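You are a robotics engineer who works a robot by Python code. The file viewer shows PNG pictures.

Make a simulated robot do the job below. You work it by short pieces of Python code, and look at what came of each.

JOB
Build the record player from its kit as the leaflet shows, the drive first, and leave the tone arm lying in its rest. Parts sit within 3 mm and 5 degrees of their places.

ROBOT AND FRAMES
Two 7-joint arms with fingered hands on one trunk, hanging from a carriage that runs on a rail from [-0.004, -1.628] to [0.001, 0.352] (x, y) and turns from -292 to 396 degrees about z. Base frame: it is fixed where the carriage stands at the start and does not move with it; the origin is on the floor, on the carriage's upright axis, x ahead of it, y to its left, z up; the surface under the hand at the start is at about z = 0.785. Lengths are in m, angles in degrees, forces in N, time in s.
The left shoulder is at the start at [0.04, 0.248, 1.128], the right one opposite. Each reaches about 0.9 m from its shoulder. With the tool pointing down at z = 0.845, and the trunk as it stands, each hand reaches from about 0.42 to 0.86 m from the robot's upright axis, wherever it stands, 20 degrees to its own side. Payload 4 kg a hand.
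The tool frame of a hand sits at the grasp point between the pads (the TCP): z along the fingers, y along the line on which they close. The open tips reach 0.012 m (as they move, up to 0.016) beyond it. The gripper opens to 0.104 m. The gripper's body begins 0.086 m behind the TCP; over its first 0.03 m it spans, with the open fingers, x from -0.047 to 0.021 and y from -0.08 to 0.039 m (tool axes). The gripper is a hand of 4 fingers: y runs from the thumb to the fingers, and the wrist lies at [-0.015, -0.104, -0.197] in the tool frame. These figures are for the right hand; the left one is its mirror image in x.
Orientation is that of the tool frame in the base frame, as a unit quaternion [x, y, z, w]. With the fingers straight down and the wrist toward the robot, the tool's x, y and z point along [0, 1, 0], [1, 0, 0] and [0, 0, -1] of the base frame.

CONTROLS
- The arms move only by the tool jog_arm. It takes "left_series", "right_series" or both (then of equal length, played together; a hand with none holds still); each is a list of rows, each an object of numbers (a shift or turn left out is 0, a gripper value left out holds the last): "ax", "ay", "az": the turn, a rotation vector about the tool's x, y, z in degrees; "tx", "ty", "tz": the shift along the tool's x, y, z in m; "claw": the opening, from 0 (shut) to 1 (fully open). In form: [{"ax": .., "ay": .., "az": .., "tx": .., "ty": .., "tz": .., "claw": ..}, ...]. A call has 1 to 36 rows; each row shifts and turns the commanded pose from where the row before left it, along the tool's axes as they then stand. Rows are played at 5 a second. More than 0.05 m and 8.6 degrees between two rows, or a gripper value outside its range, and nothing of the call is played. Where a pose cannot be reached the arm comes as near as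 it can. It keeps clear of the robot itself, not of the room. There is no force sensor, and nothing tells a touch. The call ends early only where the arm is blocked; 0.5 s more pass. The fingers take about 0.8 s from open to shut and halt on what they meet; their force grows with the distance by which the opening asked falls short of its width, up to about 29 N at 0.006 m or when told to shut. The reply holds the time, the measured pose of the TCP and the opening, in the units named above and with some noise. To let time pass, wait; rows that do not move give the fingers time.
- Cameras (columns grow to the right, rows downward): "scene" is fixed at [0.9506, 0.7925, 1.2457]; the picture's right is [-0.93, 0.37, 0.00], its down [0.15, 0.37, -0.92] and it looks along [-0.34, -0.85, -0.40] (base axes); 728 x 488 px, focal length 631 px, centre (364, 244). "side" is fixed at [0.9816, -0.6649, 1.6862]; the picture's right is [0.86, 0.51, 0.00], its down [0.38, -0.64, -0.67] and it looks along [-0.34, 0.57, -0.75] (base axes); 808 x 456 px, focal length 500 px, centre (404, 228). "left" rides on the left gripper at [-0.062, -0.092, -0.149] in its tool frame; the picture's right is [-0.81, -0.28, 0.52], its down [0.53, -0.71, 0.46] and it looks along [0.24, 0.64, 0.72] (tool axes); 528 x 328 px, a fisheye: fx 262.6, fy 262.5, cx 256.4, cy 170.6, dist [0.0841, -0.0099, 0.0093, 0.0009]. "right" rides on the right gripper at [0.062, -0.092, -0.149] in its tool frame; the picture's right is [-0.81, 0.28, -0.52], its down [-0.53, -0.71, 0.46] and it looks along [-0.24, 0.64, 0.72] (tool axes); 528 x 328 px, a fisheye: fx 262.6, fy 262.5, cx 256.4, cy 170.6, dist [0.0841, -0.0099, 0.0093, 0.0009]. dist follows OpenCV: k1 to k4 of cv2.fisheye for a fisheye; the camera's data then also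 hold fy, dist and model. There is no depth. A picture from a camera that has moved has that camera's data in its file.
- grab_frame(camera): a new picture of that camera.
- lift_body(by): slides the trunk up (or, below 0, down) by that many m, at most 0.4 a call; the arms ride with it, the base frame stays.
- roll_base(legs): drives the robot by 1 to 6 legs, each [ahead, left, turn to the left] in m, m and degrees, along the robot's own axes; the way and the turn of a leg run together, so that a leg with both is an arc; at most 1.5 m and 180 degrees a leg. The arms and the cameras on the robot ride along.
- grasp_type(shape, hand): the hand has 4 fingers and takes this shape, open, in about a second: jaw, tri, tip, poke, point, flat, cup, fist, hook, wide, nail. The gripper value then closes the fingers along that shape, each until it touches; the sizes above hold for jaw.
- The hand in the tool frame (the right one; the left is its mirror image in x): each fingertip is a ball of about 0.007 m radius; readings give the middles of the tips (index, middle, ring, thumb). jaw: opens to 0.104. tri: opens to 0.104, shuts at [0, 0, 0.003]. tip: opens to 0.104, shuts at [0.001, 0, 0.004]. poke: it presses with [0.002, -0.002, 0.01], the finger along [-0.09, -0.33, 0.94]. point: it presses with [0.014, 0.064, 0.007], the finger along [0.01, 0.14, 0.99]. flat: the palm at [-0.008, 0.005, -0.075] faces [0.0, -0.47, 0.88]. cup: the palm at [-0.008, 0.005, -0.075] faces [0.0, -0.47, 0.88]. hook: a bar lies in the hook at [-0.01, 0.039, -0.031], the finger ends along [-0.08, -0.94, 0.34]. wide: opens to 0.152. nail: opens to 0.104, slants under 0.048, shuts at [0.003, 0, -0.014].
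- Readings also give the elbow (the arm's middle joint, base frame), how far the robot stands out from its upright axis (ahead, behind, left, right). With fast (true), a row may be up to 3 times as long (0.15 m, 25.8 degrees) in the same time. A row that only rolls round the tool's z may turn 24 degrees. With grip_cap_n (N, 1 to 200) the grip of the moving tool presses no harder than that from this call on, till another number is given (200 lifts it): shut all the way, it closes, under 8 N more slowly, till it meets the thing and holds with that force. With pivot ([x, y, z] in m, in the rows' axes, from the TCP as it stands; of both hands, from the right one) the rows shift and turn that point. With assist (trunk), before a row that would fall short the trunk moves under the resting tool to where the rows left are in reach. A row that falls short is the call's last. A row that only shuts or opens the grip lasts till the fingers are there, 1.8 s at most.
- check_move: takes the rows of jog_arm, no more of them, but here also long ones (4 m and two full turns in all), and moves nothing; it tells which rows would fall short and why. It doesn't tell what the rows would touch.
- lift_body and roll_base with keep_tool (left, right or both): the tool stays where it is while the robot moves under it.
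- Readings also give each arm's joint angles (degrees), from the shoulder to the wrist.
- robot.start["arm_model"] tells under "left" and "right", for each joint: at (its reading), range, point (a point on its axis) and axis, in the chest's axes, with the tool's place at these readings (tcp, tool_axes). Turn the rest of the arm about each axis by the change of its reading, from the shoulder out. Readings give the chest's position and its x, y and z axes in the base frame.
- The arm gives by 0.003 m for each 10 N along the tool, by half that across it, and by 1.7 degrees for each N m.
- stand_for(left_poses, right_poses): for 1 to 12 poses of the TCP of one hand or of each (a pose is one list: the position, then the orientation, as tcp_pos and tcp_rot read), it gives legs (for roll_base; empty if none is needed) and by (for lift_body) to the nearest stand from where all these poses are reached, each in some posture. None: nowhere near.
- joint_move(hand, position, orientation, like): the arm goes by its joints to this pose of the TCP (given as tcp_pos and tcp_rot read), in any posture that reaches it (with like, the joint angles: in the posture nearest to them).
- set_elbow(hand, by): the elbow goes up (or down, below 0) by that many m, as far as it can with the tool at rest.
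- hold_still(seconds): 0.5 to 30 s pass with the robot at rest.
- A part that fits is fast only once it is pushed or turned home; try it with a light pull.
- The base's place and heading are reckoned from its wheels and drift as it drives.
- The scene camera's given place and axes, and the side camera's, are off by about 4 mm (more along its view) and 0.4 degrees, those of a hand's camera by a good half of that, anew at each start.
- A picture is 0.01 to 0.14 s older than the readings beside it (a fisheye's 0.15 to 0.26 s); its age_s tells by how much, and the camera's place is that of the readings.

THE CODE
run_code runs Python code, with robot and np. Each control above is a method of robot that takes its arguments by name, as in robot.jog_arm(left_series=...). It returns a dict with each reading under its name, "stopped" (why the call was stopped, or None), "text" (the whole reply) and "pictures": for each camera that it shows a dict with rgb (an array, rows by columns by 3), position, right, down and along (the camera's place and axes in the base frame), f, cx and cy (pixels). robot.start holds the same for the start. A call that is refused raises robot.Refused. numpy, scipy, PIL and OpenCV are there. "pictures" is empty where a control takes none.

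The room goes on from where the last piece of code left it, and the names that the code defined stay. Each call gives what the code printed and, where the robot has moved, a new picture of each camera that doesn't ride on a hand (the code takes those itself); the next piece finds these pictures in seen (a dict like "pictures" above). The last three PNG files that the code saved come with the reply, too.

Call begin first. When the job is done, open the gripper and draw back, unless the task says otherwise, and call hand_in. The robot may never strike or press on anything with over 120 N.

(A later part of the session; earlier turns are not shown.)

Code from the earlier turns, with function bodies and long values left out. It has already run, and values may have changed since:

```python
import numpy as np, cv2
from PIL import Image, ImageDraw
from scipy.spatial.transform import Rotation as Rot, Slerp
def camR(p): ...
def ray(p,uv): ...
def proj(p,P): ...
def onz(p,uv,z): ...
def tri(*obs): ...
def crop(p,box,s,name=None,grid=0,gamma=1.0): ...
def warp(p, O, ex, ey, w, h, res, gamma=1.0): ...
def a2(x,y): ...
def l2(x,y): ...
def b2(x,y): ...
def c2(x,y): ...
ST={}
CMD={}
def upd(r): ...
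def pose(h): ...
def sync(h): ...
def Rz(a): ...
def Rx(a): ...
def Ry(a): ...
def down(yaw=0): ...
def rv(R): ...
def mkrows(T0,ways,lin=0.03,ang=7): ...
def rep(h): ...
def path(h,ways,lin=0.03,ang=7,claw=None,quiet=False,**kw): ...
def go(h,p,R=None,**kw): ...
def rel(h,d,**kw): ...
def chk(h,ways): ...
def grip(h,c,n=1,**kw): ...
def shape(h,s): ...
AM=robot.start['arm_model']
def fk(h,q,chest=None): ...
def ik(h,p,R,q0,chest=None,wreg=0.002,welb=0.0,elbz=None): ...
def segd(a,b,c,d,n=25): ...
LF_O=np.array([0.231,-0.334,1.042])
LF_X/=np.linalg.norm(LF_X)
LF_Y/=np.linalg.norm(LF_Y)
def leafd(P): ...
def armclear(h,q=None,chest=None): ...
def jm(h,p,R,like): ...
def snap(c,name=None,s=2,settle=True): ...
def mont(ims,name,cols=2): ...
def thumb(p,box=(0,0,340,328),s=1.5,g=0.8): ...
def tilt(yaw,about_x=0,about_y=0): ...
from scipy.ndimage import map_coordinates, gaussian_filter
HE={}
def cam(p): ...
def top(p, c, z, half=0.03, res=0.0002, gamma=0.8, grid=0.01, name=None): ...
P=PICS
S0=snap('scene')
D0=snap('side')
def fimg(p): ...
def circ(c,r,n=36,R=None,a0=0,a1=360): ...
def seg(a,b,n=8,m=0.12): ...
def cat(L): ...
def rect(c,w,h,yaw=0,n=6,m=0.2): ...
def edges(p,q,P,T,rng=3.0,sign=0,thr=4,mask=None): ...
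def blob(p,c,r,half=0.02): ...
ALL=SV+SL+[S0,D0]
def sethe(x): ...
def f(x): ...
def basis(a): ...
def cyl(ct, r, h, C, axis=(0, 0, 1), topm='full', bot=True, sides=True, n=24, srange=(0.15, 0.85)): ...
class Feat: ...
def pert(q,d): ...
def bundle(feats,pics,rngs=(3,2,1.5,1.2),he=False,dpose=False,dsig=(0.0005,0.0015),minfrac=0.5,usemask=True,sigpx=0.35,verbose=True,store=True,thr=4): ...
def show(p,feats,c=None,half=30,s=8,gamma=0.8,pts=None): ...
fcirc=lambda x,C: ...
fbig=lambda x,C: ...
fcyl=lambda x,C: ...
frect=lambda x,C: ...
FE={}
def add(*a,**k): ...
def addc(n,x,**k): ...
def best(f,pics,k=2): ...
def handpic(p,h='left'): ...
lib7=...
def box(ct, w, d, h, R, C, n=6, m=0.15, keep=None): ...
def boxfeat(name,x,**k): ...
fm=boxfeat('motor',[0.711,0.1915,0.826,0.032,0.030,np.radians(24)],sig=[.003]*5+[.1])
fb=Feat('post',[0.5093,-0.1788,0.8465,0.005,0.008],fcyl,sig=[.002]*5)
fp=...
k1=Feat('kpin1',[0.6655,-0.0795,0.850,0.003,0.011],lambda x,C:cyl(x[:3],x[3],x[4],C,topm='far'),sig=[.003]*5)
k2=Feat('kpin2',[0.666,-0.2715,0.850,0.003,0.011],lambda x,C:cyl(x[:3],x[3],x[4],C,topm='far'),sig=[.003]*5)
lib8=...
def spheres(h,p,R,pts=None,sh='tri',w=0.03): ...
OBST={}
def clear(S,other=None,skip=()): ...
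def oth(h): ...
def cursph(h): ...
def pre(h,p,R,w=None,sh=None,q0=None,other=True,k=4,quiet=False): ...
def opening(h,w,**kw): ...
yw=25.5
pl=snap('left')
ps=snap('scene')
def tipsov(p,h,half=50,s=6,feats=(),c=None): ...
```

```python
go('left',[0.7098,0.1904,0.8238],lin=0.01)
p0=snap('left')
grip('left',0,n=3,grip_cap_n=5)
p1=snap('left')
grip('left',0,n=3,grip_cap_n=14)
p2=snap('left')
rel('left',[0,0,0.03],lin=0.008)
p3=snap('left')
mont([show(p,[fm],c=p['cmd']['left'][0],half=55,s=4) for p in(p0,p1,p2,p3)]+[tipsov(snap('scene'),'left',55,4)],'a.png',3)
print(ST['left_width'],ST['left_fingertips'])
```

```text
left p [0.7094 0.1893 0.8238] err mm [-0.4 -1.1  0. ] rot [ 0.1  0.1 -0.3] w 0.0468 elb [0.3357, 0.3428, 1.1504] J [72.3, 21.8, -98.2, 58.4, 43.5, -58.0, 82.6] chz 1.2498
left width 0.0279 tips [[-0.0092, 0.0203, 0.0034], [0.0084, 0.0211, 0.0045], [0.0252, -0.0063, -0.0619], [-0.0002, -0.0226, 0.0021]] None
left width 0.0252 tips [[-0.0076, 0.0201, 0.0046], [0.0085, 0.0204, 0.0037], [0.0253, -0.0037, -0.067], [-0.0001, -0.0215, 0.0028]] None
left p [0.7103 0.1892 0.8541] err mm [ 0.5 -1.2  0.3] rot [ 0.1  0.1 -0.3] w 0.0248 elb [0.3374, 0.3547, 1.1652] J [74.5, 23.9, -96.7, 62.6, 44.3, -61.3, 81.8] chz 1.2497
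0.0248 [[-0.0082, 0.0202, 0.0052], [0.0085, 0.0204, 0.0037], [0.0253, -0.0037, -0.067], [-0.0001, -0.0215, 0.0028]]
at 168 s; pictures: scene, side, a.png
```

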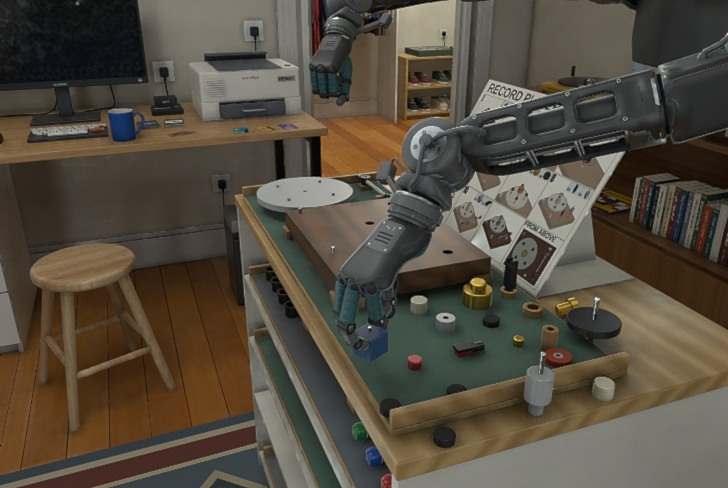

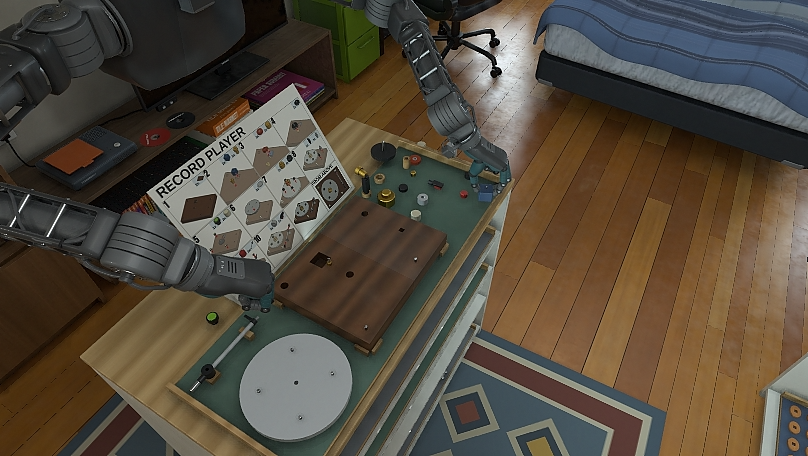

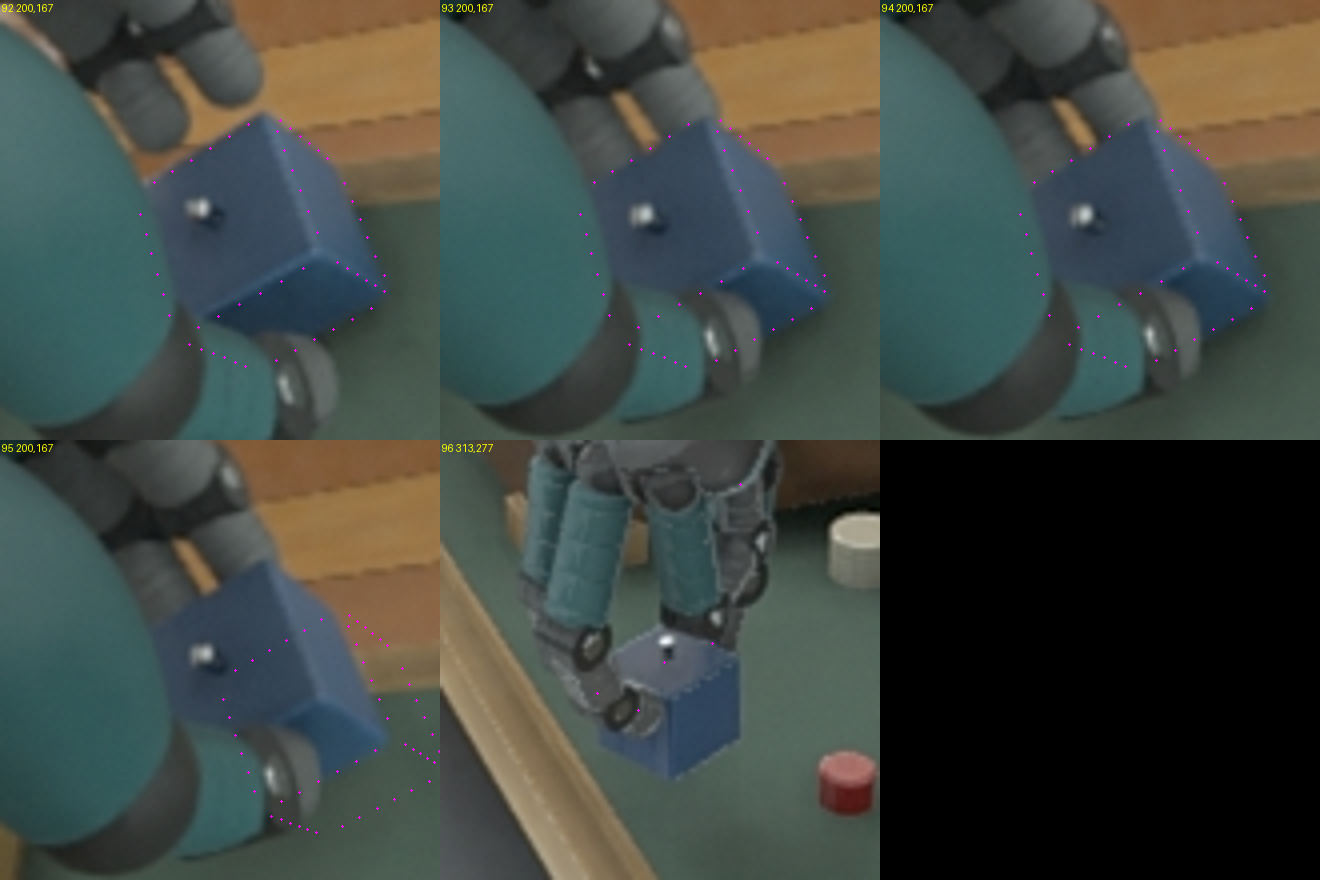

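```python
del OBST['motor']
lib9=r'''
def campose(h,tgt,az,el,d,uv,psi):
    t,Rh=HE[h]; q=dict(cx=256.4,cy=170.6,f=262.6,fy=262.5,dist=np.array([0.0841,-0.0099,0.0093,0.0009]),model='fisheye',right=Rh[:,0],down=Rh[:,1],along=Rh[:,2])
    v=ray(q,uv); a,e=np.radians([az,el]); w=-np.array([np.cos(e)*np.cos(a),np.cos(e)*np.sin(a),np.sin(e)])
    R0=Rot.align_vectors([w,[0,0,-1]],[v,[0,0,1]],weights=[1e6,1])[0].as_matrix()
    R=Rot.from_rotvec(w*np.radians(psi)).as_matrix()@R0
    return np.asarray(tgt)-w*d-R@t,R
def findobs(h,tgt,azs,els,ds,other=True,n=6,minc=0.02,psis=(-60,-40,-20,0,20,40,60),uvs=((70,90),(70,220),(140,70),(140,160),(210,60))):
    O=cursph(oth(h)) if other is True else other; C=[]
    for az in azs:
      for el in els:
        for d in ds:
          for uv in uvs:
            if h=='left': uv=(513-uv[0],uv[1])
            for psi in psis:
                p,R=campose(h,tgt,az,el,d,uv,psi); c=min(clear(spheres(h,p,R,None,'fist'),O).values())
                if c>minc: C.append((min(c,0.04)*10-d*2-abs(psi)*0.0006-np.linalg.norm(rv(R@CMD[h][1].T))*0.0004,az,el,d,uv,psi,p,R))
    C.sort(key=lambda t:-t[0]); out=[]
    for c in C[:40]:
        s,cl=pre(h,c[6],c[7],sh='fist',other=O,quiet=True); lo,hi=np.array(AM[h]['range']).T
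        mg=min((s[0]-lo).min(),(hi-s[0]).min())
        if s[1]<0.001 and s[2]<0.5 and min(cl.values())>minc and mg>8 and abs(s[0][5])>15:
            print(len(out),c[1:6],c[6],np.round(s[0]),', '.join('%s %.0f'%(a,b*1000) for a,b in sorted(cl.items(),key=lambda t:t[1])[:3])); out.append((c[6],c[7]))
            if len(out)>=n: break
    return out
def pathclear(h,ways,n=6,w=None,skip=()):
    p,R=CMD[h]; q=ST[h+'_joint angles']; m={}; err=0
    for W in ways:
        p1=np.array(W[0],float); R1=R if W[1] is None else W[1]; a=rv(R.T@R1)
        for t in np.linspace(0,1,n+1)[1:]:
            s,c=pre(h,p+(p1-p)*t,R@Rot.from_rotvec(a*t,degrees=True).as_matrix(),q0=q,quiet=True,w=w); q=s[0]; err=max(err,s[1])
            for k,v in c.items():
                if k not in skip: m[k]=min(m.get(k,9),v)
        p,R=p1,R1
    print('path',h,'ikerr %.4f'%err,np.round(q),', '.join('%s %.0f'%(a,b*1000) for a,b in sorted(m.items(),key=lambda t:t[1])[:4]))
    return min(m.values()) if err<0.002 else -1
def safe(h,ways,minc=0.012,skip=(),**kw):
    if pathclear(h,ways,skip=skip)<minc: raise RuntimeError('clearance')
    return path(h,ways,**kw)
'''
open('lib9.py','w').write(lib9); exec(lib9)
safe('left',[([0.70,0.19,0.93],None),([0.56,0.0,0.93],down(-60)),([0.4857,-0.1787,0.90],down(-90.2))])
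OP=findobs('right',[0.4857,-0.1787,0.85],(-20,-35,-50),(20,30),(0.17,0.20,0.23))
```

```text
path left ikerr 0.0000 [ 74.   4. -93.  72.  92. -48. -28.] post 34, plinth 50, cap 58, mat 60
left p [ 0.4851 -0.1799  0.9019] err mm [-0.6 -1.2  1.9] rot [ 0.1 -0.2 -0. ] w 0.0257 elb [0.3534, 0.2389, 1.1666] J [76.3, 3.8, -95.8, 72.6, 95.0, -45.5, -27.6] chz 1.2475
0 (-50, 30, 0.17, (70, 90), -40) [ 0.6118 -0.1217  0.877 ] [  61.   21.  -68.   33.  136.  -85. -125.] leaf 31, plinth 43, other 44
1 (-50, 30, 0.2, (70, 90), -40) [ 0.6285 -0.1416  0.892 ] [  65.   16.  -67.   18.  135.  -92. -129.] other 51, leaf 53, plinth 58
at 173 s; pictures: scene, side
```

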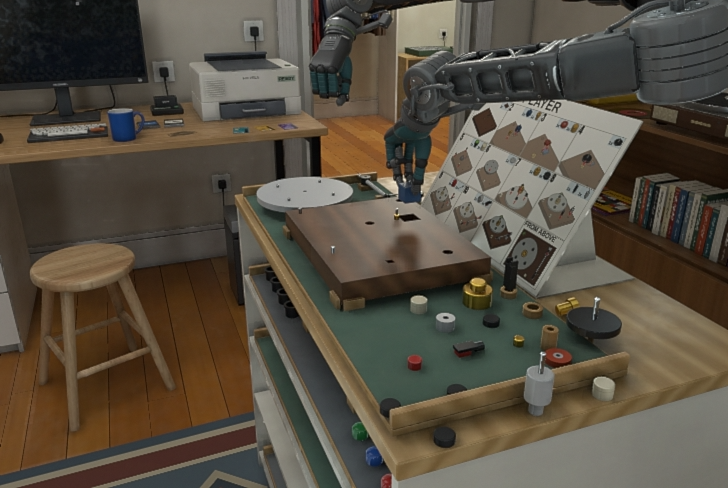

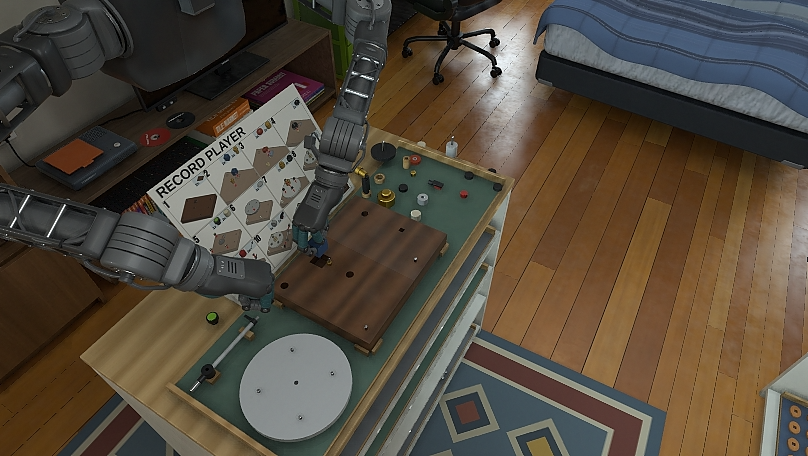

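```python
OP=findobs('right',[0.4857,-0.1787,0.85],(-50,-60,-70),(30,38),(0.18,0.21),minc=0.03,psis=(-60,-45,-30,-15,0),n=8)
```

```text
0 (-70, 38, 0.18, (70, 90), -30) [ 0.6287 -0.1856  0.8698] [  58.   41.  -72.   63.  131.  -54. -100.] plinth 39, other 47, leaf 52
1 (-50, 38, 0.18, (70, 220), -30) [ 0.5781 -0.1188  0.8919] [  65.   11.  -68.   12.  136. -101. -110.] other 33, leaf 51, plinth 56
2 (-60, 38, 0.18, (70, 90), -30) [ 0.6278 -0.1607  0.8698] [  61.   34.  -72.   53.  131.  -65. -107.] plinth 39, leaf 40, other 50
3 (-50, 38, 0.18, (70, 90), -30) [ 0.6225 -0.1363  0.8698] [  63.   26.  -73.   43.  131.  -75. -114.] plinth 39, leaf 40, other 53
4 (-70, 38, 0.21, (70, 220), -15) [ 0.6098 -0.1921  0.8874] [ 57.  36. -68.  46. 143. -71. -85.] leaf 33, plinth 48, kpin2 60
5 (-60, 38, 0.21, (70, 220), -15) [ 0.6102 -0.1704  0.8874] [ 62.  23. -68.  27. 139. -86. -91.] leaf 37, plinth 48, other 67
6 (-50, 30, 0.18, (70, 90), -45) [ 0.6129 -0.1245  0.8921] [  61.   22.  -67.   33.  137.  -88. -129.] leaf 34, other 37, plinth 56
7 (-70, 38, 0.21, (70, 90), -30) [ 0.6368 -0.2078  0.8883] [  60.   42.  -72.   61.  132.  -58. -101.] other 54, plinth 58, leaf 62
at 173 s; pictures: none, as the robot has not moved
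```

```python
def now(h,k=4,skip=()):
    c=clear(cursph(h),cursph(oth(h)),skip); print('now',h,', '.join('%s %.0f'%(a,b*1000) for a,b in sorted(c.items(),key=lambda t:t[1])[:k])); return min(c.values())
p_,R_=OP[7]
safe('right',[(p_+[0.01,-0.08,0.06],R_)],minc=0.03); now('right')
safe('right',[(p_,R_)],minc=0.03); now('right')
go('left',[0.4857,-0.1787,0.8725],lin=0.01)
pr=snap('right','a.png'); pl=snap('left','b.png')
```

```text
path right ikerr 0.0000 [  69.   47.  -77.   55.  139.  -67. -104.] leaf 99, other 101, kpin2 110, plinth 118
right p [ 0.647  -0.2876  0.9479] err mm [ 0.2  0.2 -0.4] rot [ 0.  -0.   0.2] w 0.0959 elb [0.2675, -0.4649, 1.169] J [69.3, 47.2, -78.2, 55.5, 140.0, -66.8, -104.3] chz 1.247
now right leaf 99, other 101, kpin2 110, plinth 118
path right ikerr 0.0000 [  64.   43.  -80.   61.  139.  -56. -103.] other 54, plinth 58, kpin2 66, leaf 73
right p [ 0.6364 -0.2066  0.8876] err mm [-0.4  1.2 -0.7] rot [-0.1 -0.1 -0.1] w 0.0959 elb [0.2749, -0.4481, 1.1392] J [63.6, 42.6, -79.1, 60.7, 138.0, -55.5, -103.2] chz 1.2481
now right other 54, plinth 58, kpin2 66, leaf 72
left p [ 0.4848 -0.1798  0.8721] err mm [-0.9 -1.1 -0.4] rot [-0.  -0.2 -0. ] w 0.0257 elb [0.3519, 0.2346, 1.1522] J [73.1, 2.9, -96.3, 69.9, 94.0, -43.9, -29.9] chz 1.2481
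at 178 s; pictures: scene, side, a.png, b.png
```

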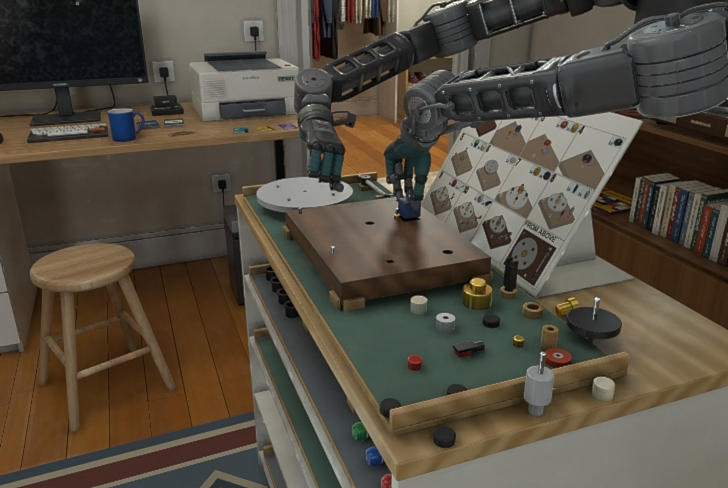

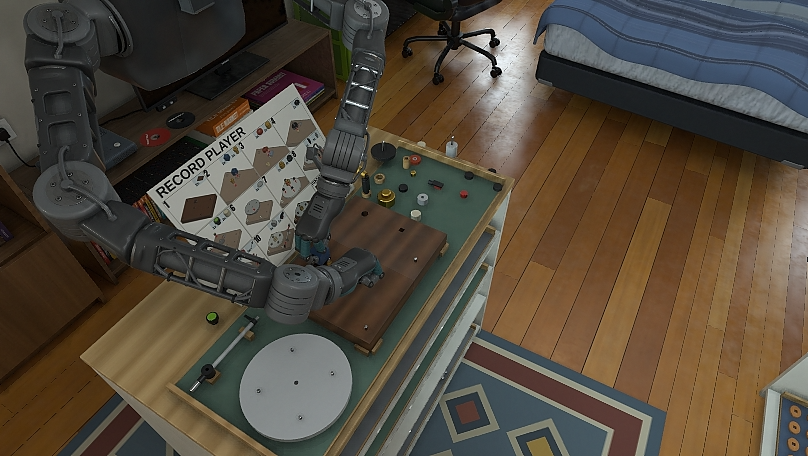

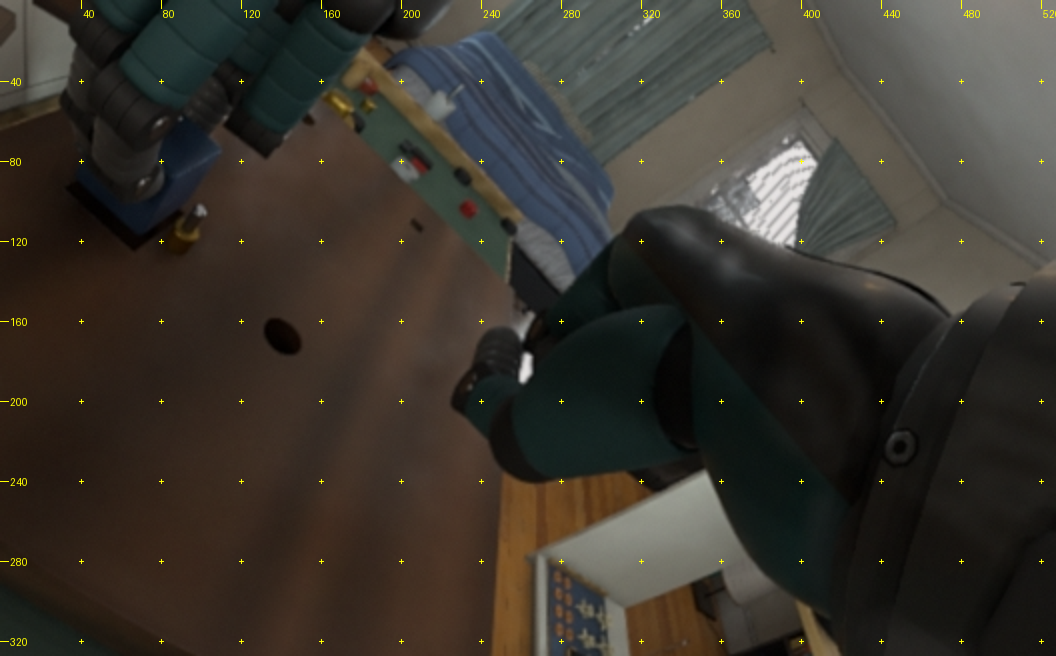

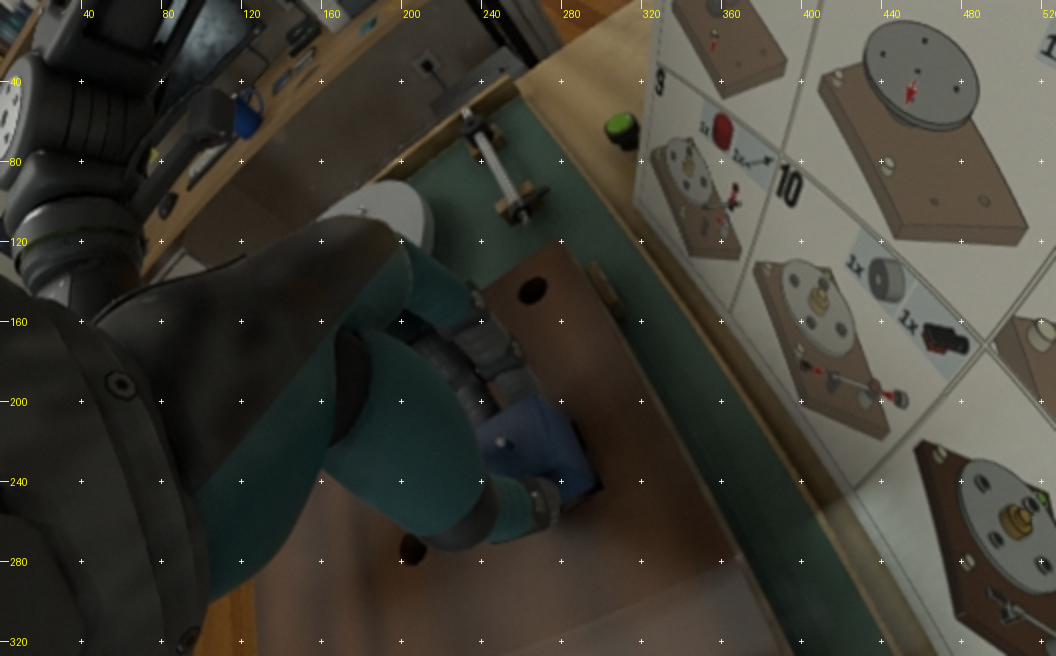

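```python
lib10=r'''
def snapn(c,n=4,settle=True):
    p=snap(c,settle=settle); A=[p['rgb'].astype(np.float32)]
    for i in range(n-1): A.append(robot.grab_frame(camera=c)['pictures'][c]['rgb'].astype(np.float32))
    m=np.mean(A,0); p['noise']=float(np.std(A[0]-A[-1])); p['rgb']=np.clip(m+0.5,0,255).astype(np.uint8)
    g=255*(m/255)**0.7
    p['_f']=np.stack([gaussian_filter(g[...,k],0.5) for k in range(3)],0)
    return p
def densesph(h,p):
    st=p['st']; cp,R=p['cmd'][h]; sx=1 if h=='right' else -1; L=[]; sh=st[h+'_shape']; tips=np.array(st[h+'_fingertips'])
    def ln(a,b,r0,r1):
        a=np.array(a,float); b=np.array(b,float)
        for t in np.linspace(0,1,int(np.linalg.norm(b-a)/0.003)+2): L.append(list(a+(b-a)*t)+[r0+(r1-r0)*t])
    if sh in('tri','tip','jaw','wide'):
        for t in tips[:{'tri':2,'tip':1}.get(sh,3)]:
            a=t+[0,0.013,-0.012]; b=np.array([t[0],t[1]*0.8+0.022,-0.036]); ln(t,a,0.0078,0.0095); ln(a,b,0.009,0.0105); ln(b,[t[0],0.025,-0.08],0.0105,0.0105)
        for t in tips[{'tri':2,'tip':1}.get(sh,3):3]:
            ln([t[0],0.028,-0.08],[t[0],0.028,-0.032],0.0105,0.0105); ln([t[0],0.028,-0.032],[t[0],0.002,-0.036],0.01,0.01); ln([t[0],0.002,-0.036],t,0.01,0.008)
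        t=tips[3]; a=t+[0,-0.011,-0.017]; b=np.array([0,t[1]*0.4-0.031,-0.047]); ln(t,a,0.0082,0.0105); ln(a,b,0.0105,0.0115); ln(b,[-0.004*sx,-0.04,-0.085],0.013,0.022)
    else:
        ln([0,0.01,-0.045],[-0.025*sx,0.01,-0.045],0.032,0.032); t=tips[3]; ln(t,[0.01*sx,-0.015,-0.04],0.009,0.012); ln([0.01*sx,-0.015,-0.04],[-0.004*sx,-0.04,-0.085],0.013,0.022)
    for x in(0.0,-0.027): ln([x*sx,0.015,-0.095],[x*sx,-0.07,-0.14],0.022,0.025)
    ln([-0.015*sx,-0.07,-0.15],[-0.015*sx,-0.104,-0.197],0.035,0.05)
    if p['cam']!=h: L.append([0.062*sx,-0.095,-0.155,0.028])
    L=np.array(L); S=np.c_[cp+L[:,:3]@R.T,L[:,3]]
    if p['cam']!=h:
        pts=fk(h,st[h+'_joint angles'],(np.array(st['chest position']),np.array(st['chest axes']).T))[2]; t=np.linspace(0,1,20)[:,None]
        S=np.r_[S,np.c_[pts[5]+t*(pts[3]-pts[5]),np.full(20,0.05)],np.c_[pts[3]+t*(pts[1]-pts[3]),np.full(20,0.06)]]
    return S
def occl(p,C,Pp):
    if '_S' not in p: p['_S']=np.r_[densesph('left',p),densesph('right',p)]
    S=p['_S']
    if 'extra' in p: S=np.r_[S,p['extra']]
    d=Pp-C; L=np.linalg.norm(d,axis=1); d=d/L[:,None]; v=S[:,:3]-C
    t=np.clip(d@v.T,0,L[:,None]); dist2=(v**2).sum(1)[None]-2*t*(d@v.T)+t*t
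    return (dist2<S[:,3][None]**2).any(1)
_edges=edges if not hasattr(edges,'wrapped') else _edges
def edges(p,q,Pp,T,rng=3.0,sign=0,thr=4,mask=None):
    tg,n,ok,gm=_edges(p,q,Pp,T,rng,sign,thr,None)
    if 'cmd' in p: ok&=~occl(p,q['position'],Pp)
    return tg,n,ok,gm
edges.wrapped=True
def anchor(f,name=None):
    g=Feat(name or 'A'+f.name,f.x,f.fn,sig=[1e-6]*len(f.x)); return g
def RV(v): return Rot.from_rotvec(v).as_matrix()
def rigid(name,c0,R0,model,sig=(0.003,0.003,0.003,0.05,0.05,0.05)):
    # model(Clocal)->(P,T) in the part's frame; x = centre, small turn (base axes)
    c0=np.array(c0,float); st={}
    def fn(x,C):
        R=RV(x[3:6])@R0; key=tuple(np.round(C,2))
        if getattr(model,'poly',False):
            if key not in st: st[key]=model(R0.T@(C-c0))
            Pl,Tl=st[key]
        else: Pl,Tl=model(R.T@(C-x[:3]))
        return x[:3]+Pl@R.T,Tl@R.T
    f=Feat(name,np.r_[c0,0,0,0],fn,sig=sig); f.R0=R0; return f
def fpose(f): return f.x[:3].copy(),RV(f.x[3:6])@f.R0
def showobs(p,obs,c,half=40,s=7,gamma=0.6,feats=None):
    q=cam(p); cc=proj(q,c); x0,y0=int(cc[0]-half),int(cc[1]-half)
    im=crop(p,(x0,y0,x0+2*half,y0+2*half),s,gamma=gamma); d=ImageDraw.Draw(im)
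    done=set()
    for pp,f,tg,nn,ok,w0 in obs:
        if pp is not p: continue
        done.add(f.name)
        uv=proj(q,f.fn(f.x,q['position'])[0])
        for (u,v),o in zip(uv,ok):
            X,Y=(u-x0+.5)*s,(v-y0+.5)*s; col=((0,255,255) if f.name[0]=='A' else (255,0,255)) if o else (120,120,120)
            d.ellipse([X-1,Y-1,X+1,Y+1],fill=col)
    for f in feats or []:
        if f.name not in done:
            for u,v in proj(q,f.fn(f.x,q['position'])[0]):
                X,Y=(u-x0+.5)*s,(v-y0+.5)*s; d.ellipse([X-1,Y-1,X+1,Y+1],fill=(255,160,0))
    d.text((2,2),'%s %s'%(p.get('id'),p['cam']),fill=(255,255,0)); return im
'''
open('lib10.py','w').write(lib10); exec(lib10)
ANC={k:anchor(FE[k]) for k in('brg','lamp','pil','sq','mot','plinth','plat','plath','lampg')}
ANC['post']=anchor(fb); ANC['kpin1']=anchor(k1); ANC['kpin2']=anchor(k2)
def mmotor(C): return box([0,0,0],0.0315,0.0315,0.0295,np.eye(3),C,n=8,m=0.1)
mmotor.poly=True
pr=snapn('right'); pl=snapn('left',settle=False); ps=snapn('scene'); print(pr['noise'],ps['noise'],ST['right_fingertips'])
f=rigid('motor',CMD['left'][0]+[0,0.0005,0.0012],Rz(-0.2),mmotor)
AA=[ANC[k] for k in('brg','lamp','pil','sq','plinth','post','lampg')]
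obs=bundle([f]+AA,[pr,pl,ps],rngs=(2.5,2,1.5,1.2),dpose=True,minfrac=0.15,thr=2.5)
print(np.degrees(f.x[3:]),pr['dpose']*1000,pl['dpose']*1000)
mont([showobs(p,obs,f.x[:3]-[0,0,0.015],h,s_,feats=[ANC['mot']]) for p,h,s_ in((pr,50,7),(pl,50,7),(ps,25,14))],'a.png',2)
```

```text
1.3053486347198486 1.1084868907928467 [[0.0061, -0.0061, -0.0584], [-0.0103, -0.0072, -0.057], [-0.0247, -0.0092, -0.0615], [0.02, 0.0182, -0.0194]]
motor    [ 485.41 -177.96  873.42    6.2   -15.31   14.99] +- [0.1  0.15 0.12 5.63 4.01 3.34] views 3 mad 0.20
Abrg     [ 562.58 -178.99  838.68    8.19] +- [0. 0. 0. 0.] views 2 mad 0.17
Alamp    [ 462.19 -270.82  838.53    8.19] +- [0. 0. 0. 0.] views 2 mad 0.22
Apil     [493.14 -15.84 838.63   8.14] +- [0. 0. 0. 0.] views 2 mad 0.33
Asq      [593.06 -16.04 838.71  10.6   10.39  -2.41] +- [0. 0. 0. 0. 0. 0.] views 2 mad 0.15
Aplinth  [ 562.75 -134.    838.43  249.99  319.9    -3.22] +- [0. 0. 0. 0. 0. 0.] views 3 mad 0.12
Apost    [ 510.39 -178.87  847.04    4.78    8.44] +- [0. 0. 0. 0. 0.] views 2 mad 0.24
Alampg   [ 364.26 -395.88  816.72    8.69] +- [0. 0. 0. 0.] views 1 mad 0.71
[ 0.3552 -0.8772  0.8591] [ 0.6187  0.5057 -0.4998 -1.1114 -0.8186 -1.3661] [-0.508   0.4091  0.5652 -0.7158 -0.284  -0.1761]
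at 179 s; pictures: scene, side, a.png
```

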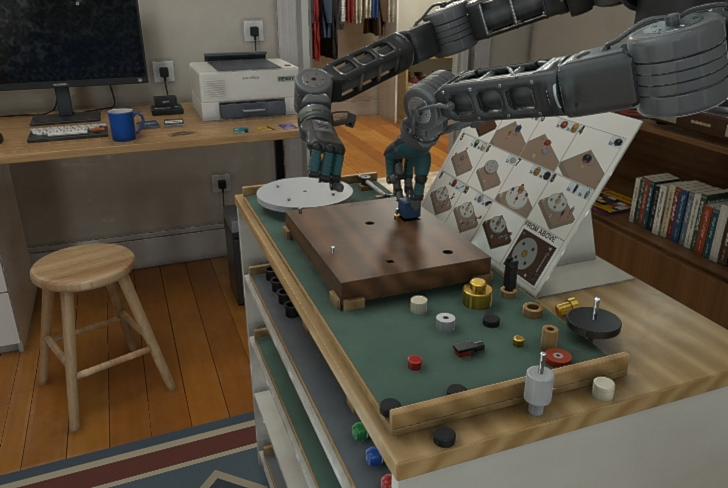

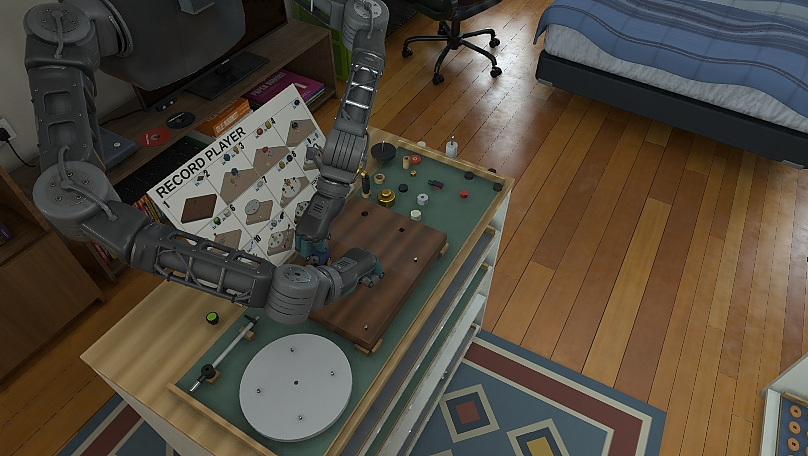

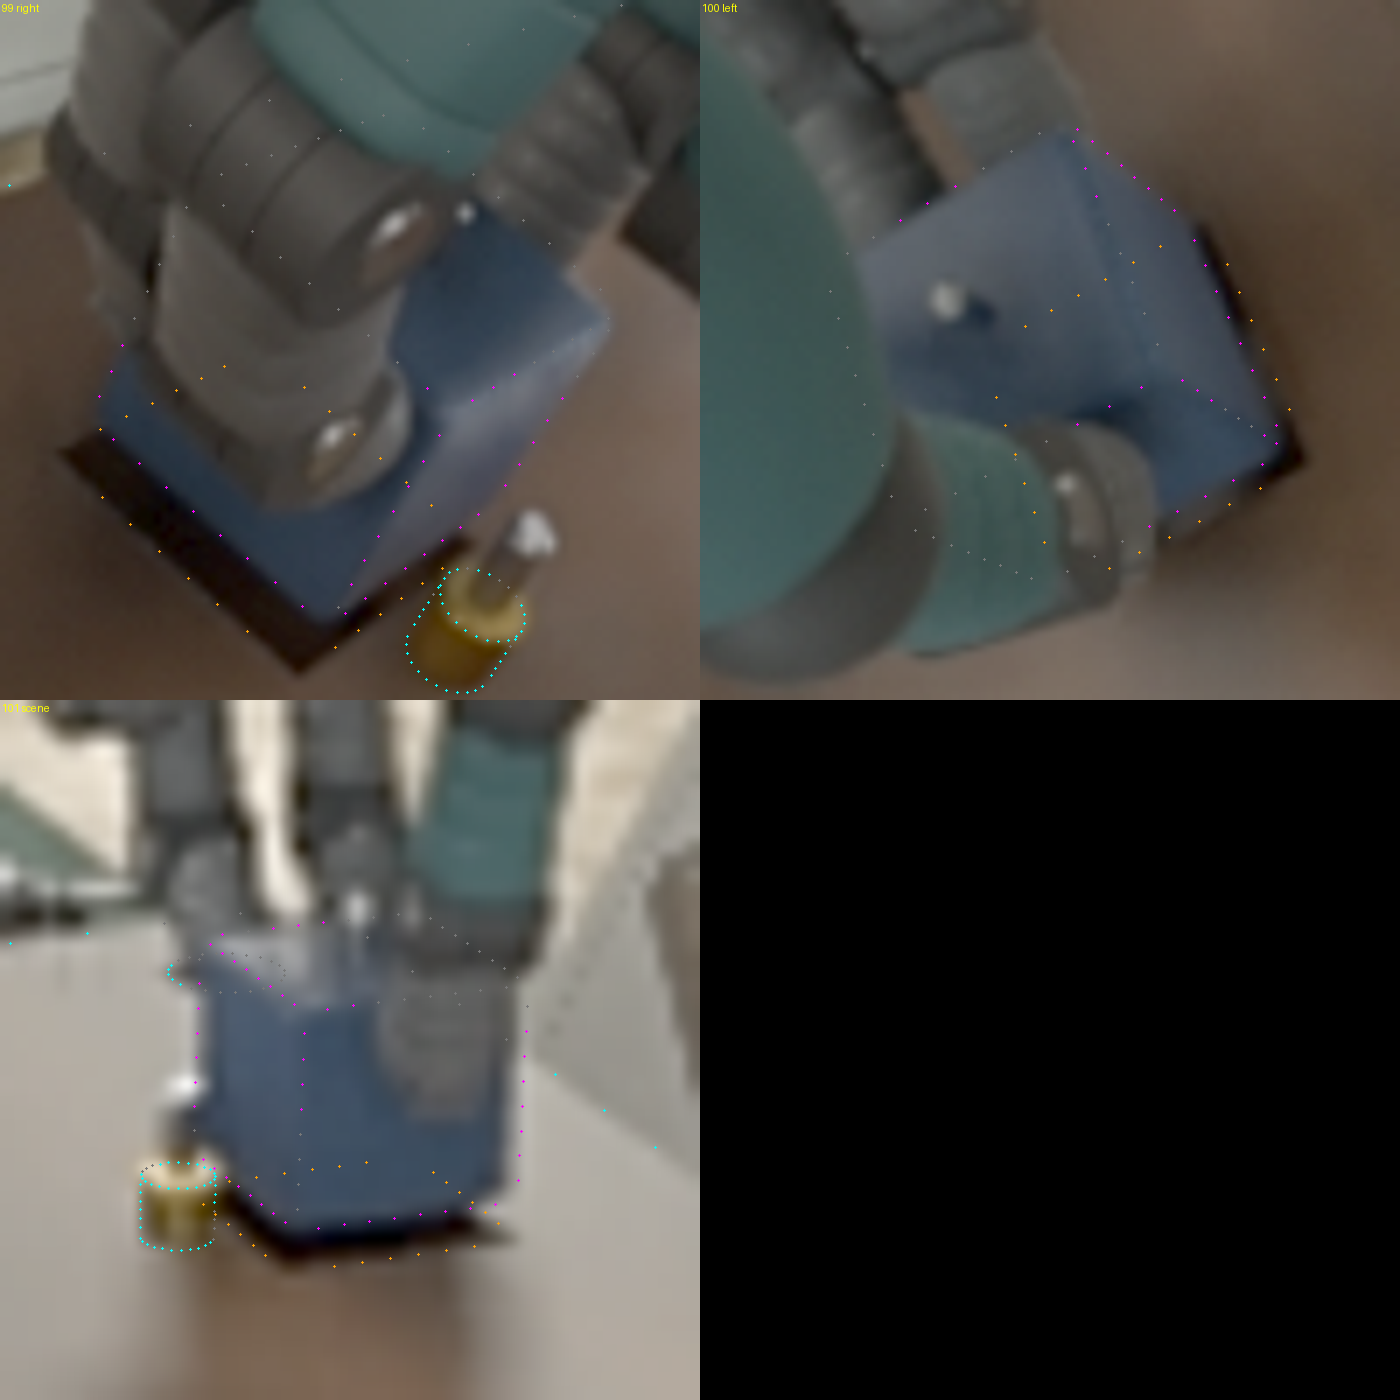

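```python
def corr(h,c,R,c1,R1=None,gain=1.0):
    dR=np.eye(3) if R1 is None else Rot.from_rotvec(rv(R1@R.T)*gain,degrees=True).as_matrix()
    p,Rt=CMD[h]; return np.asarray(c1)+dR@(p-c),dR@Rt
c,R=fpose(f); cb=c-R[:,2]*0.0295
go('left',*corr('left',cb,R,[0.48575,-0.1787,0.8415],Rz(-0.2),0.7))
def look(f,cams=('right','left','scene'),A=None,c=None,half=45,rngs=(2.5,2,1.5,1.2),extra=(),name='a.png',verbose=False):
    pics=[snapn(cm,settle=(i==0)) for i,cm in enumerate(cams)]
    return refit(f,pics,A,c,half,rngs,extra,name,verbose)
def refit(f,pics,A=None,c=None,half=45,rngs=(2.5,2,1.5,1.2),extra=(),name='a.png',verbose=False):
    global LASTP
    LASTP=pics; A=AA if A is None else A; fs=f if isinstance(f,list) else [f]
    if A: bundle(A,pics,rngs=(2.5,1.5),dpose=True,minfrac=0.15,thr=2.5,verbose=False)
    obs=bundle(fs+A,pics,rngs=rngs,dpose=bool(A),minfrac=0.15,thr=2.5,verbose=verbose)
    for g in fs: print(g.name,np.round(g.x[:3]*1000,2),'rot',np.round(np.degrees(g.x[3:6]),2),'n',[int(o[4].sum()) for o in obs if o[1] is g])
    print('dpose',[(p['cam'],np.round(p['dpose']*1000,1)) for p in pics if 'dpose' in p])
    cc=fs[0].x[:3] if c is None else c
    if name: mont([showobs(p,obs,cc,half if p['cam'] in('left','right') else half//2,(500/2/half) if p['cam'] in('left','right') else 500/2/(half//2),feats=list(extra)+fs) for p in pics],name,3)
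    return obs
rel('left',[0,0,-0.007],lin=0.002)
f=rigid('motor',[0.48575,-0.1787,0.8415+0.0295-0.007],Rz(-0.2),mmotor)
look(f);
```

```text
left p [ 0.4855 -0.1803  0.871 ] err mm [-0.4 -0.8  0.9] rot [-0.1 -0.2  0.1] w 0.0255 elb [0.3482, 0.2338, 1.1467] J [72.5, 2.5, -95.6, 68.6, 95.3, -44.5, -31.9] chz 1.2481
left p [ 0.4841 -0.1813  0.8628] err mm [-1.8 -1.8 -0.3] rot [-0.1 -0.2  0.1] w 0.0255 elb [0.3469, 0.2297, 1.1423] J [71.7, 2.3, -95.8, 67.9, 95.0, -44.1, -32.5] chz 1.248
motor [ 485.62 -178.95  864.  ] rot [-0.79 -0.33  0.77] n [21, 33, 37]
dpose [('right', array([ 0.6,  0.5, -0.5, -1.1, -0.7, -1.4])), ('left', array([-0.6,  0. , -0.2, -0.7,  0.4,  1.1]))]
at 181 s; pictures: scene, side, a.png
```

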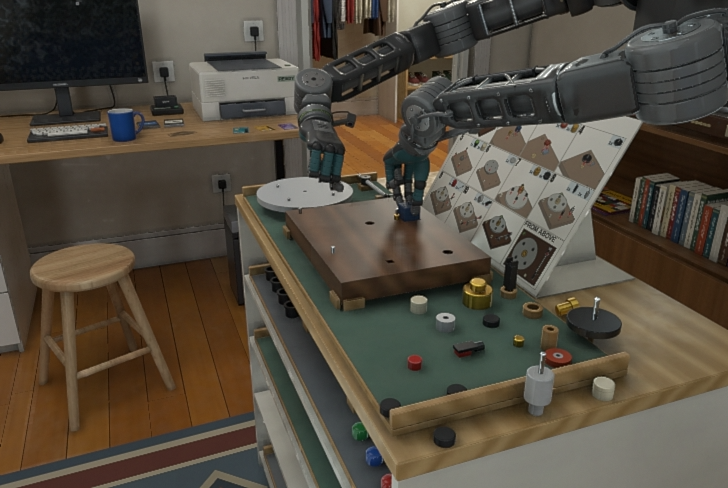

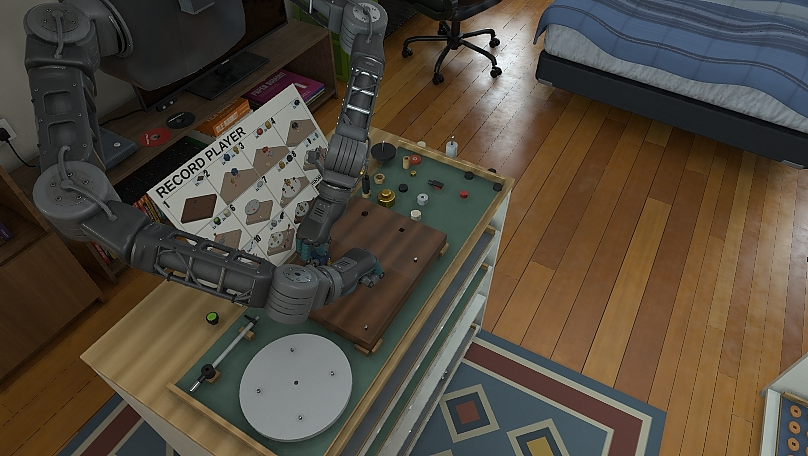

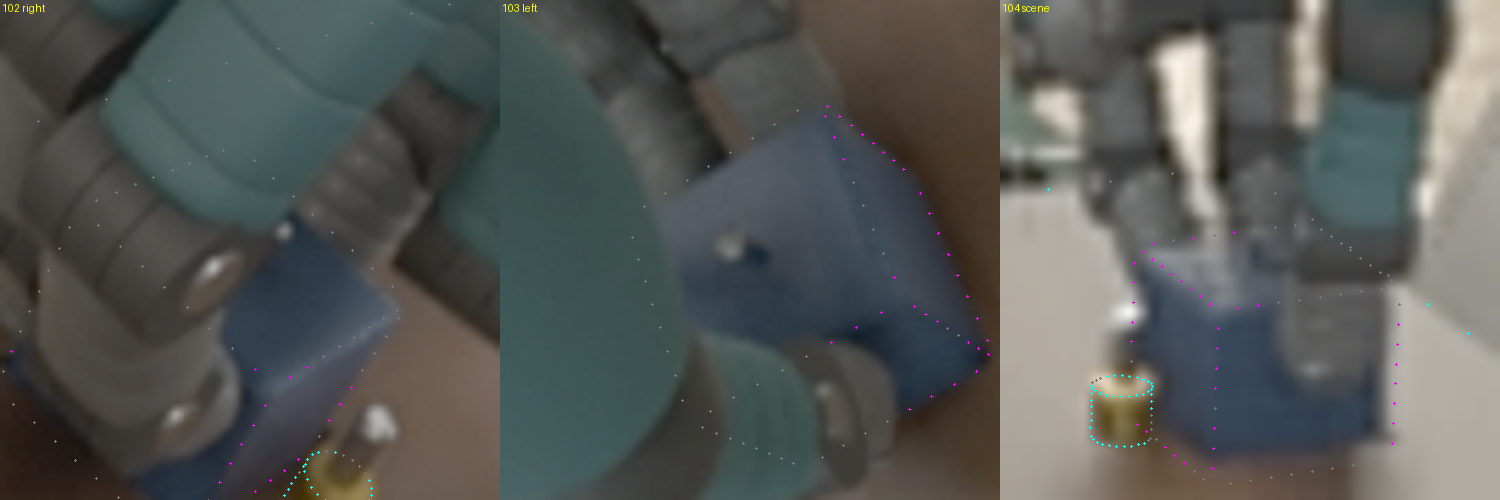

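```python
go('left',np.r_[CMD['left'][0][:2],0.8525],lin=0.002)
def mmotor_top(C):
    return box([0,0,0],0.0315,0.0315,0.005,np.eye(3),C,n=8,m=0.1)
def mtop(C): return rect([0,0,0],0.031,0.031,0,8,0.1)
f=rigid('motor',[0.48575,-0.1787,0.8535],Rz(-0.2),mtop,sig=(.0005,.0005,.003,.01,.01,.01)); look(f,name='a.png')
opening('left',0.042)
rel('left',[0,0,0.012],lin=0.004)
f=rigid('motor',[0.48575,-0.1787,0.8475],Rz(-0.2),mtop,sig=(.0005,.0005,.005,.01,.01,.01)); look(f,name='b.png');
```

```text
left p [ 0.4853 -0.179   0.8527] err mm [-0.6  0.5  0.2] rot [-0.1 -0.2  0.1] w 0.0255 elb [0.3446, 0.2299, 1.1369] J [70.5, 1.8, -95.8, 66.6, 94.9, -43.7, -33.7] chz 1.248
motor [ 485.92 -178.81  852.83] rot [-0.11  0.04  0.34] n [12, 13]
dpose [('right', array([ 0.6,  0.5, -0.5, -0.9, -1.2, -1.3])), ('left', array([-0.2,  0.2,  0.2, -0.9,  0.4,  0.8]))]
left width 0.0426 tips [[-0.0086, 0.0293, 0.0043], [0.0096, 0.029, 0.0043], [0.0247, -0.0071, -0.0562], [-0.0004, -0.0303, 0.0032]] None
left p [ 0.4842 -0.1813  0.8648] err mm [-1.7 -1.8  0.3] rot [ 0.  -0.2  0.1] w 0.0426 elb [0.3463, 0.2317, 1.1421] J [71.5, 2.3, -95.3, 68.0, 94.7, -44.5, -32.4] chz 1.2481
motor [ 485.93 -178.64  846.22] rot [-0.22  0.31 -0.16] n [12, 26, 23]
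dpose [('right', array([ 0.5,  0.4, -0.5, -1.1, -1.5, -1. ])), ('left', array([-0.1,  0.2,  0.5,  0.2, -0.3,  0.1]))]
at 186 s; pictures: scene, side, a.png, b.png
```

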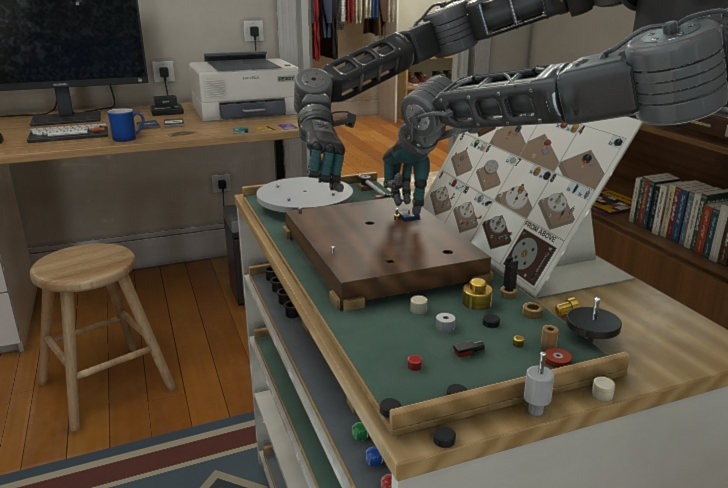

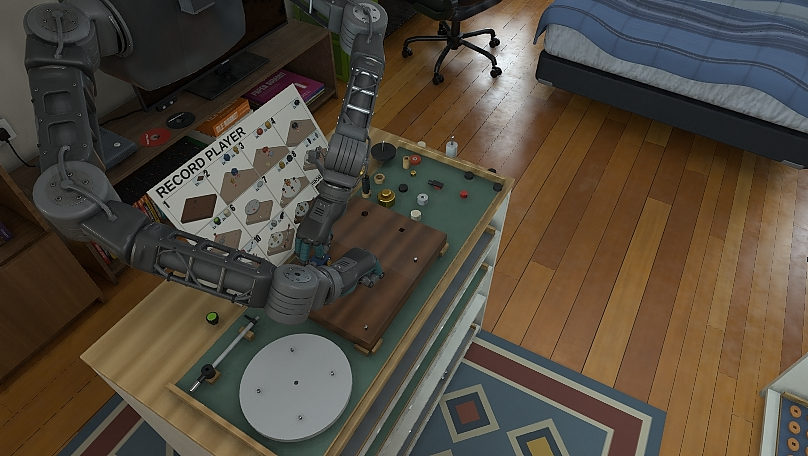

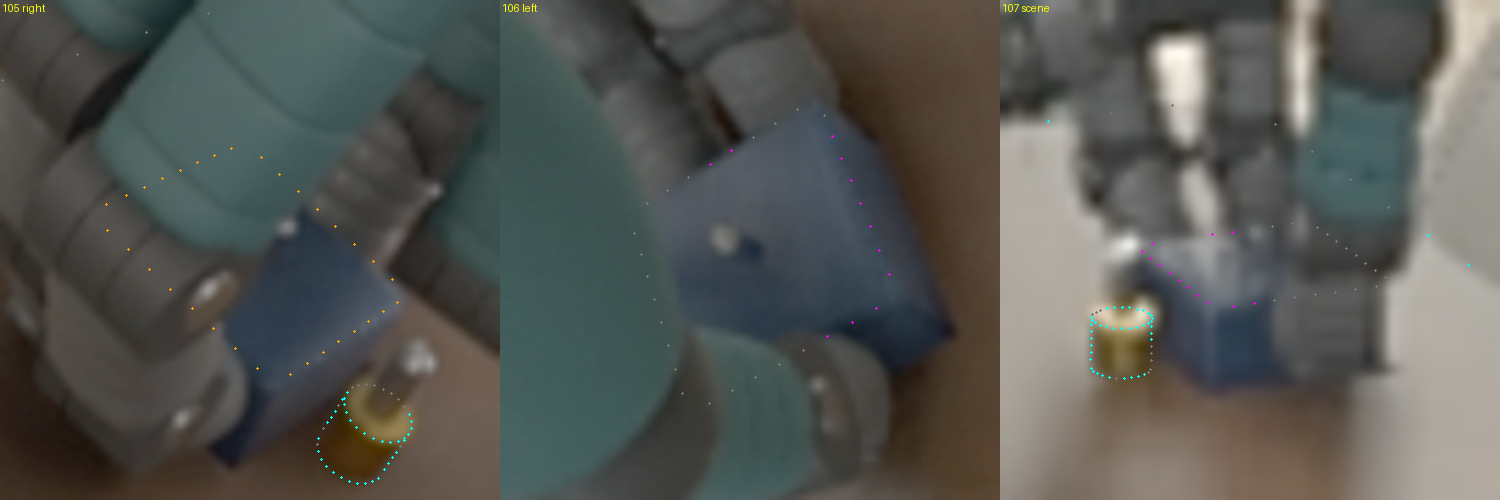

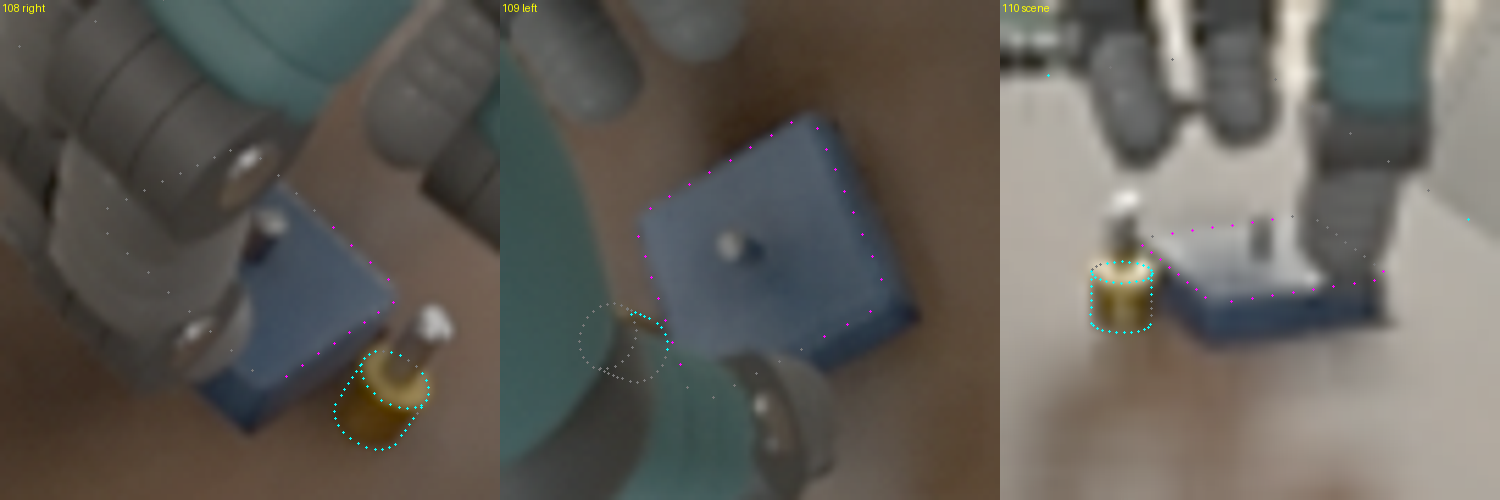

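```python
rel('left',[0,0,0.008],lin=0.004,quiet=True)
opening('left',0.008)
def press(h,z0,dzs,axis=np.array([0,0,-1.]),xy=None):
    base=CMD[h][0].copy() if xy is None else np.r_[xy,0]
    base[2]=z0
    for dz in dzs:
        go(h,base+axis*dz,lin=0.002,quiet=True); upd(robot.hold_still(seconds=0.5))
        p,R=pose(h); f_=fk(h,ST[h+'_joint angles'])[0]
        print('dz %.1f'%(dz*1000),'err',np.round((p-CMD[h][0])*1000,1),'fk',np.round((f_-CMD[h][0])*1000,1),'rot',np.round(rv(R@CMD[h][1].T),1),'tips',np.round(np.array(ST[h+'_fingertips'])[[0,1,3]]*1000,1).tolist(),'w',ST[h+'_width'])
go('left',[0.4859,-0.1787,0.861],down(-90.2),lin=0.004)
press('left',0.8577,[0,0.002,0.004,0.006])
f=rigid('motor',[0.48575,-0.1787,0.846],Rz(-0.2),mtop,sig=(.0005,.0005,.005,.01,.01,.01)); look(f,name='b.png');
```

```text
left width 0.0084 tips [[-0.0092, 0.0132, 0.0043], [0.0086, 0.0105, 0.0024], [0.0247, -0.0071, -0.0562], [0.0007, -0.0114, 0.0032]] None
left p [ 0.4848 -0.1797  0.8617] err mm [-1.1 -1.   0.7] rot [0.1 0.2 0.1] w 0.0087 elb [0.3492, 0.2302, 1.1425] J [71.3, 2.3, -95.5, 67.9, 93.7, -44.3, -31.5] chz 1.2481
dz 0.0 err [-0.2 -0.4  0.9] fk [-0.8 -1.6  0.1] rot [0.2 0.3 0.1] tips [[-9.2, 13.2, 4.3], [8.4, 11.5, 3.8], [0.1, -12.2, 2.7]] w 0.0088
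dz 2.0 err [-0.3 -0.5  2.8] fk [-0.3 -0.9  2.1] rot [0.2 0.2 0.1] tips [[-9.1, 10.6, 4.1], [8.4, 11.5, 3.8], [0.1, -12.2, 2.7]] w 0.0091
dz 4.0 err [-0.2 -0.5  5.1] fk [ 0.  -1.5  5.3] rot [0.2 0.2 0.1] tips [[-8.9, 10.7, 3.9], [8.4, 11.5, 3.8], [0.2, -12.0, 3.1]] w 0.0076
dz 6.0 err [ 0.3 -0.7  6.8] fk [ 0.7 -1.4  6.9] rot [0.5 0.2 0.2] tips [[-8.9, 10.7, 3.9], [8.4, 11.5, 3.8], [-0.7, -12.2, 2.9]] w 0.0088
motor [ 485.83 -178.74  846.45] rot [ 0.02 -0.09 -0.03] n [12]
dpose [('right', array([ 1. ,  0.7, -0. , -1.3, -0.6, -1.5])), ('left', array([-0.1, -0.1,  0.1, -0.1,  0. , -0. ]))]
at 194 s; pictures: scene, side, b.png
```

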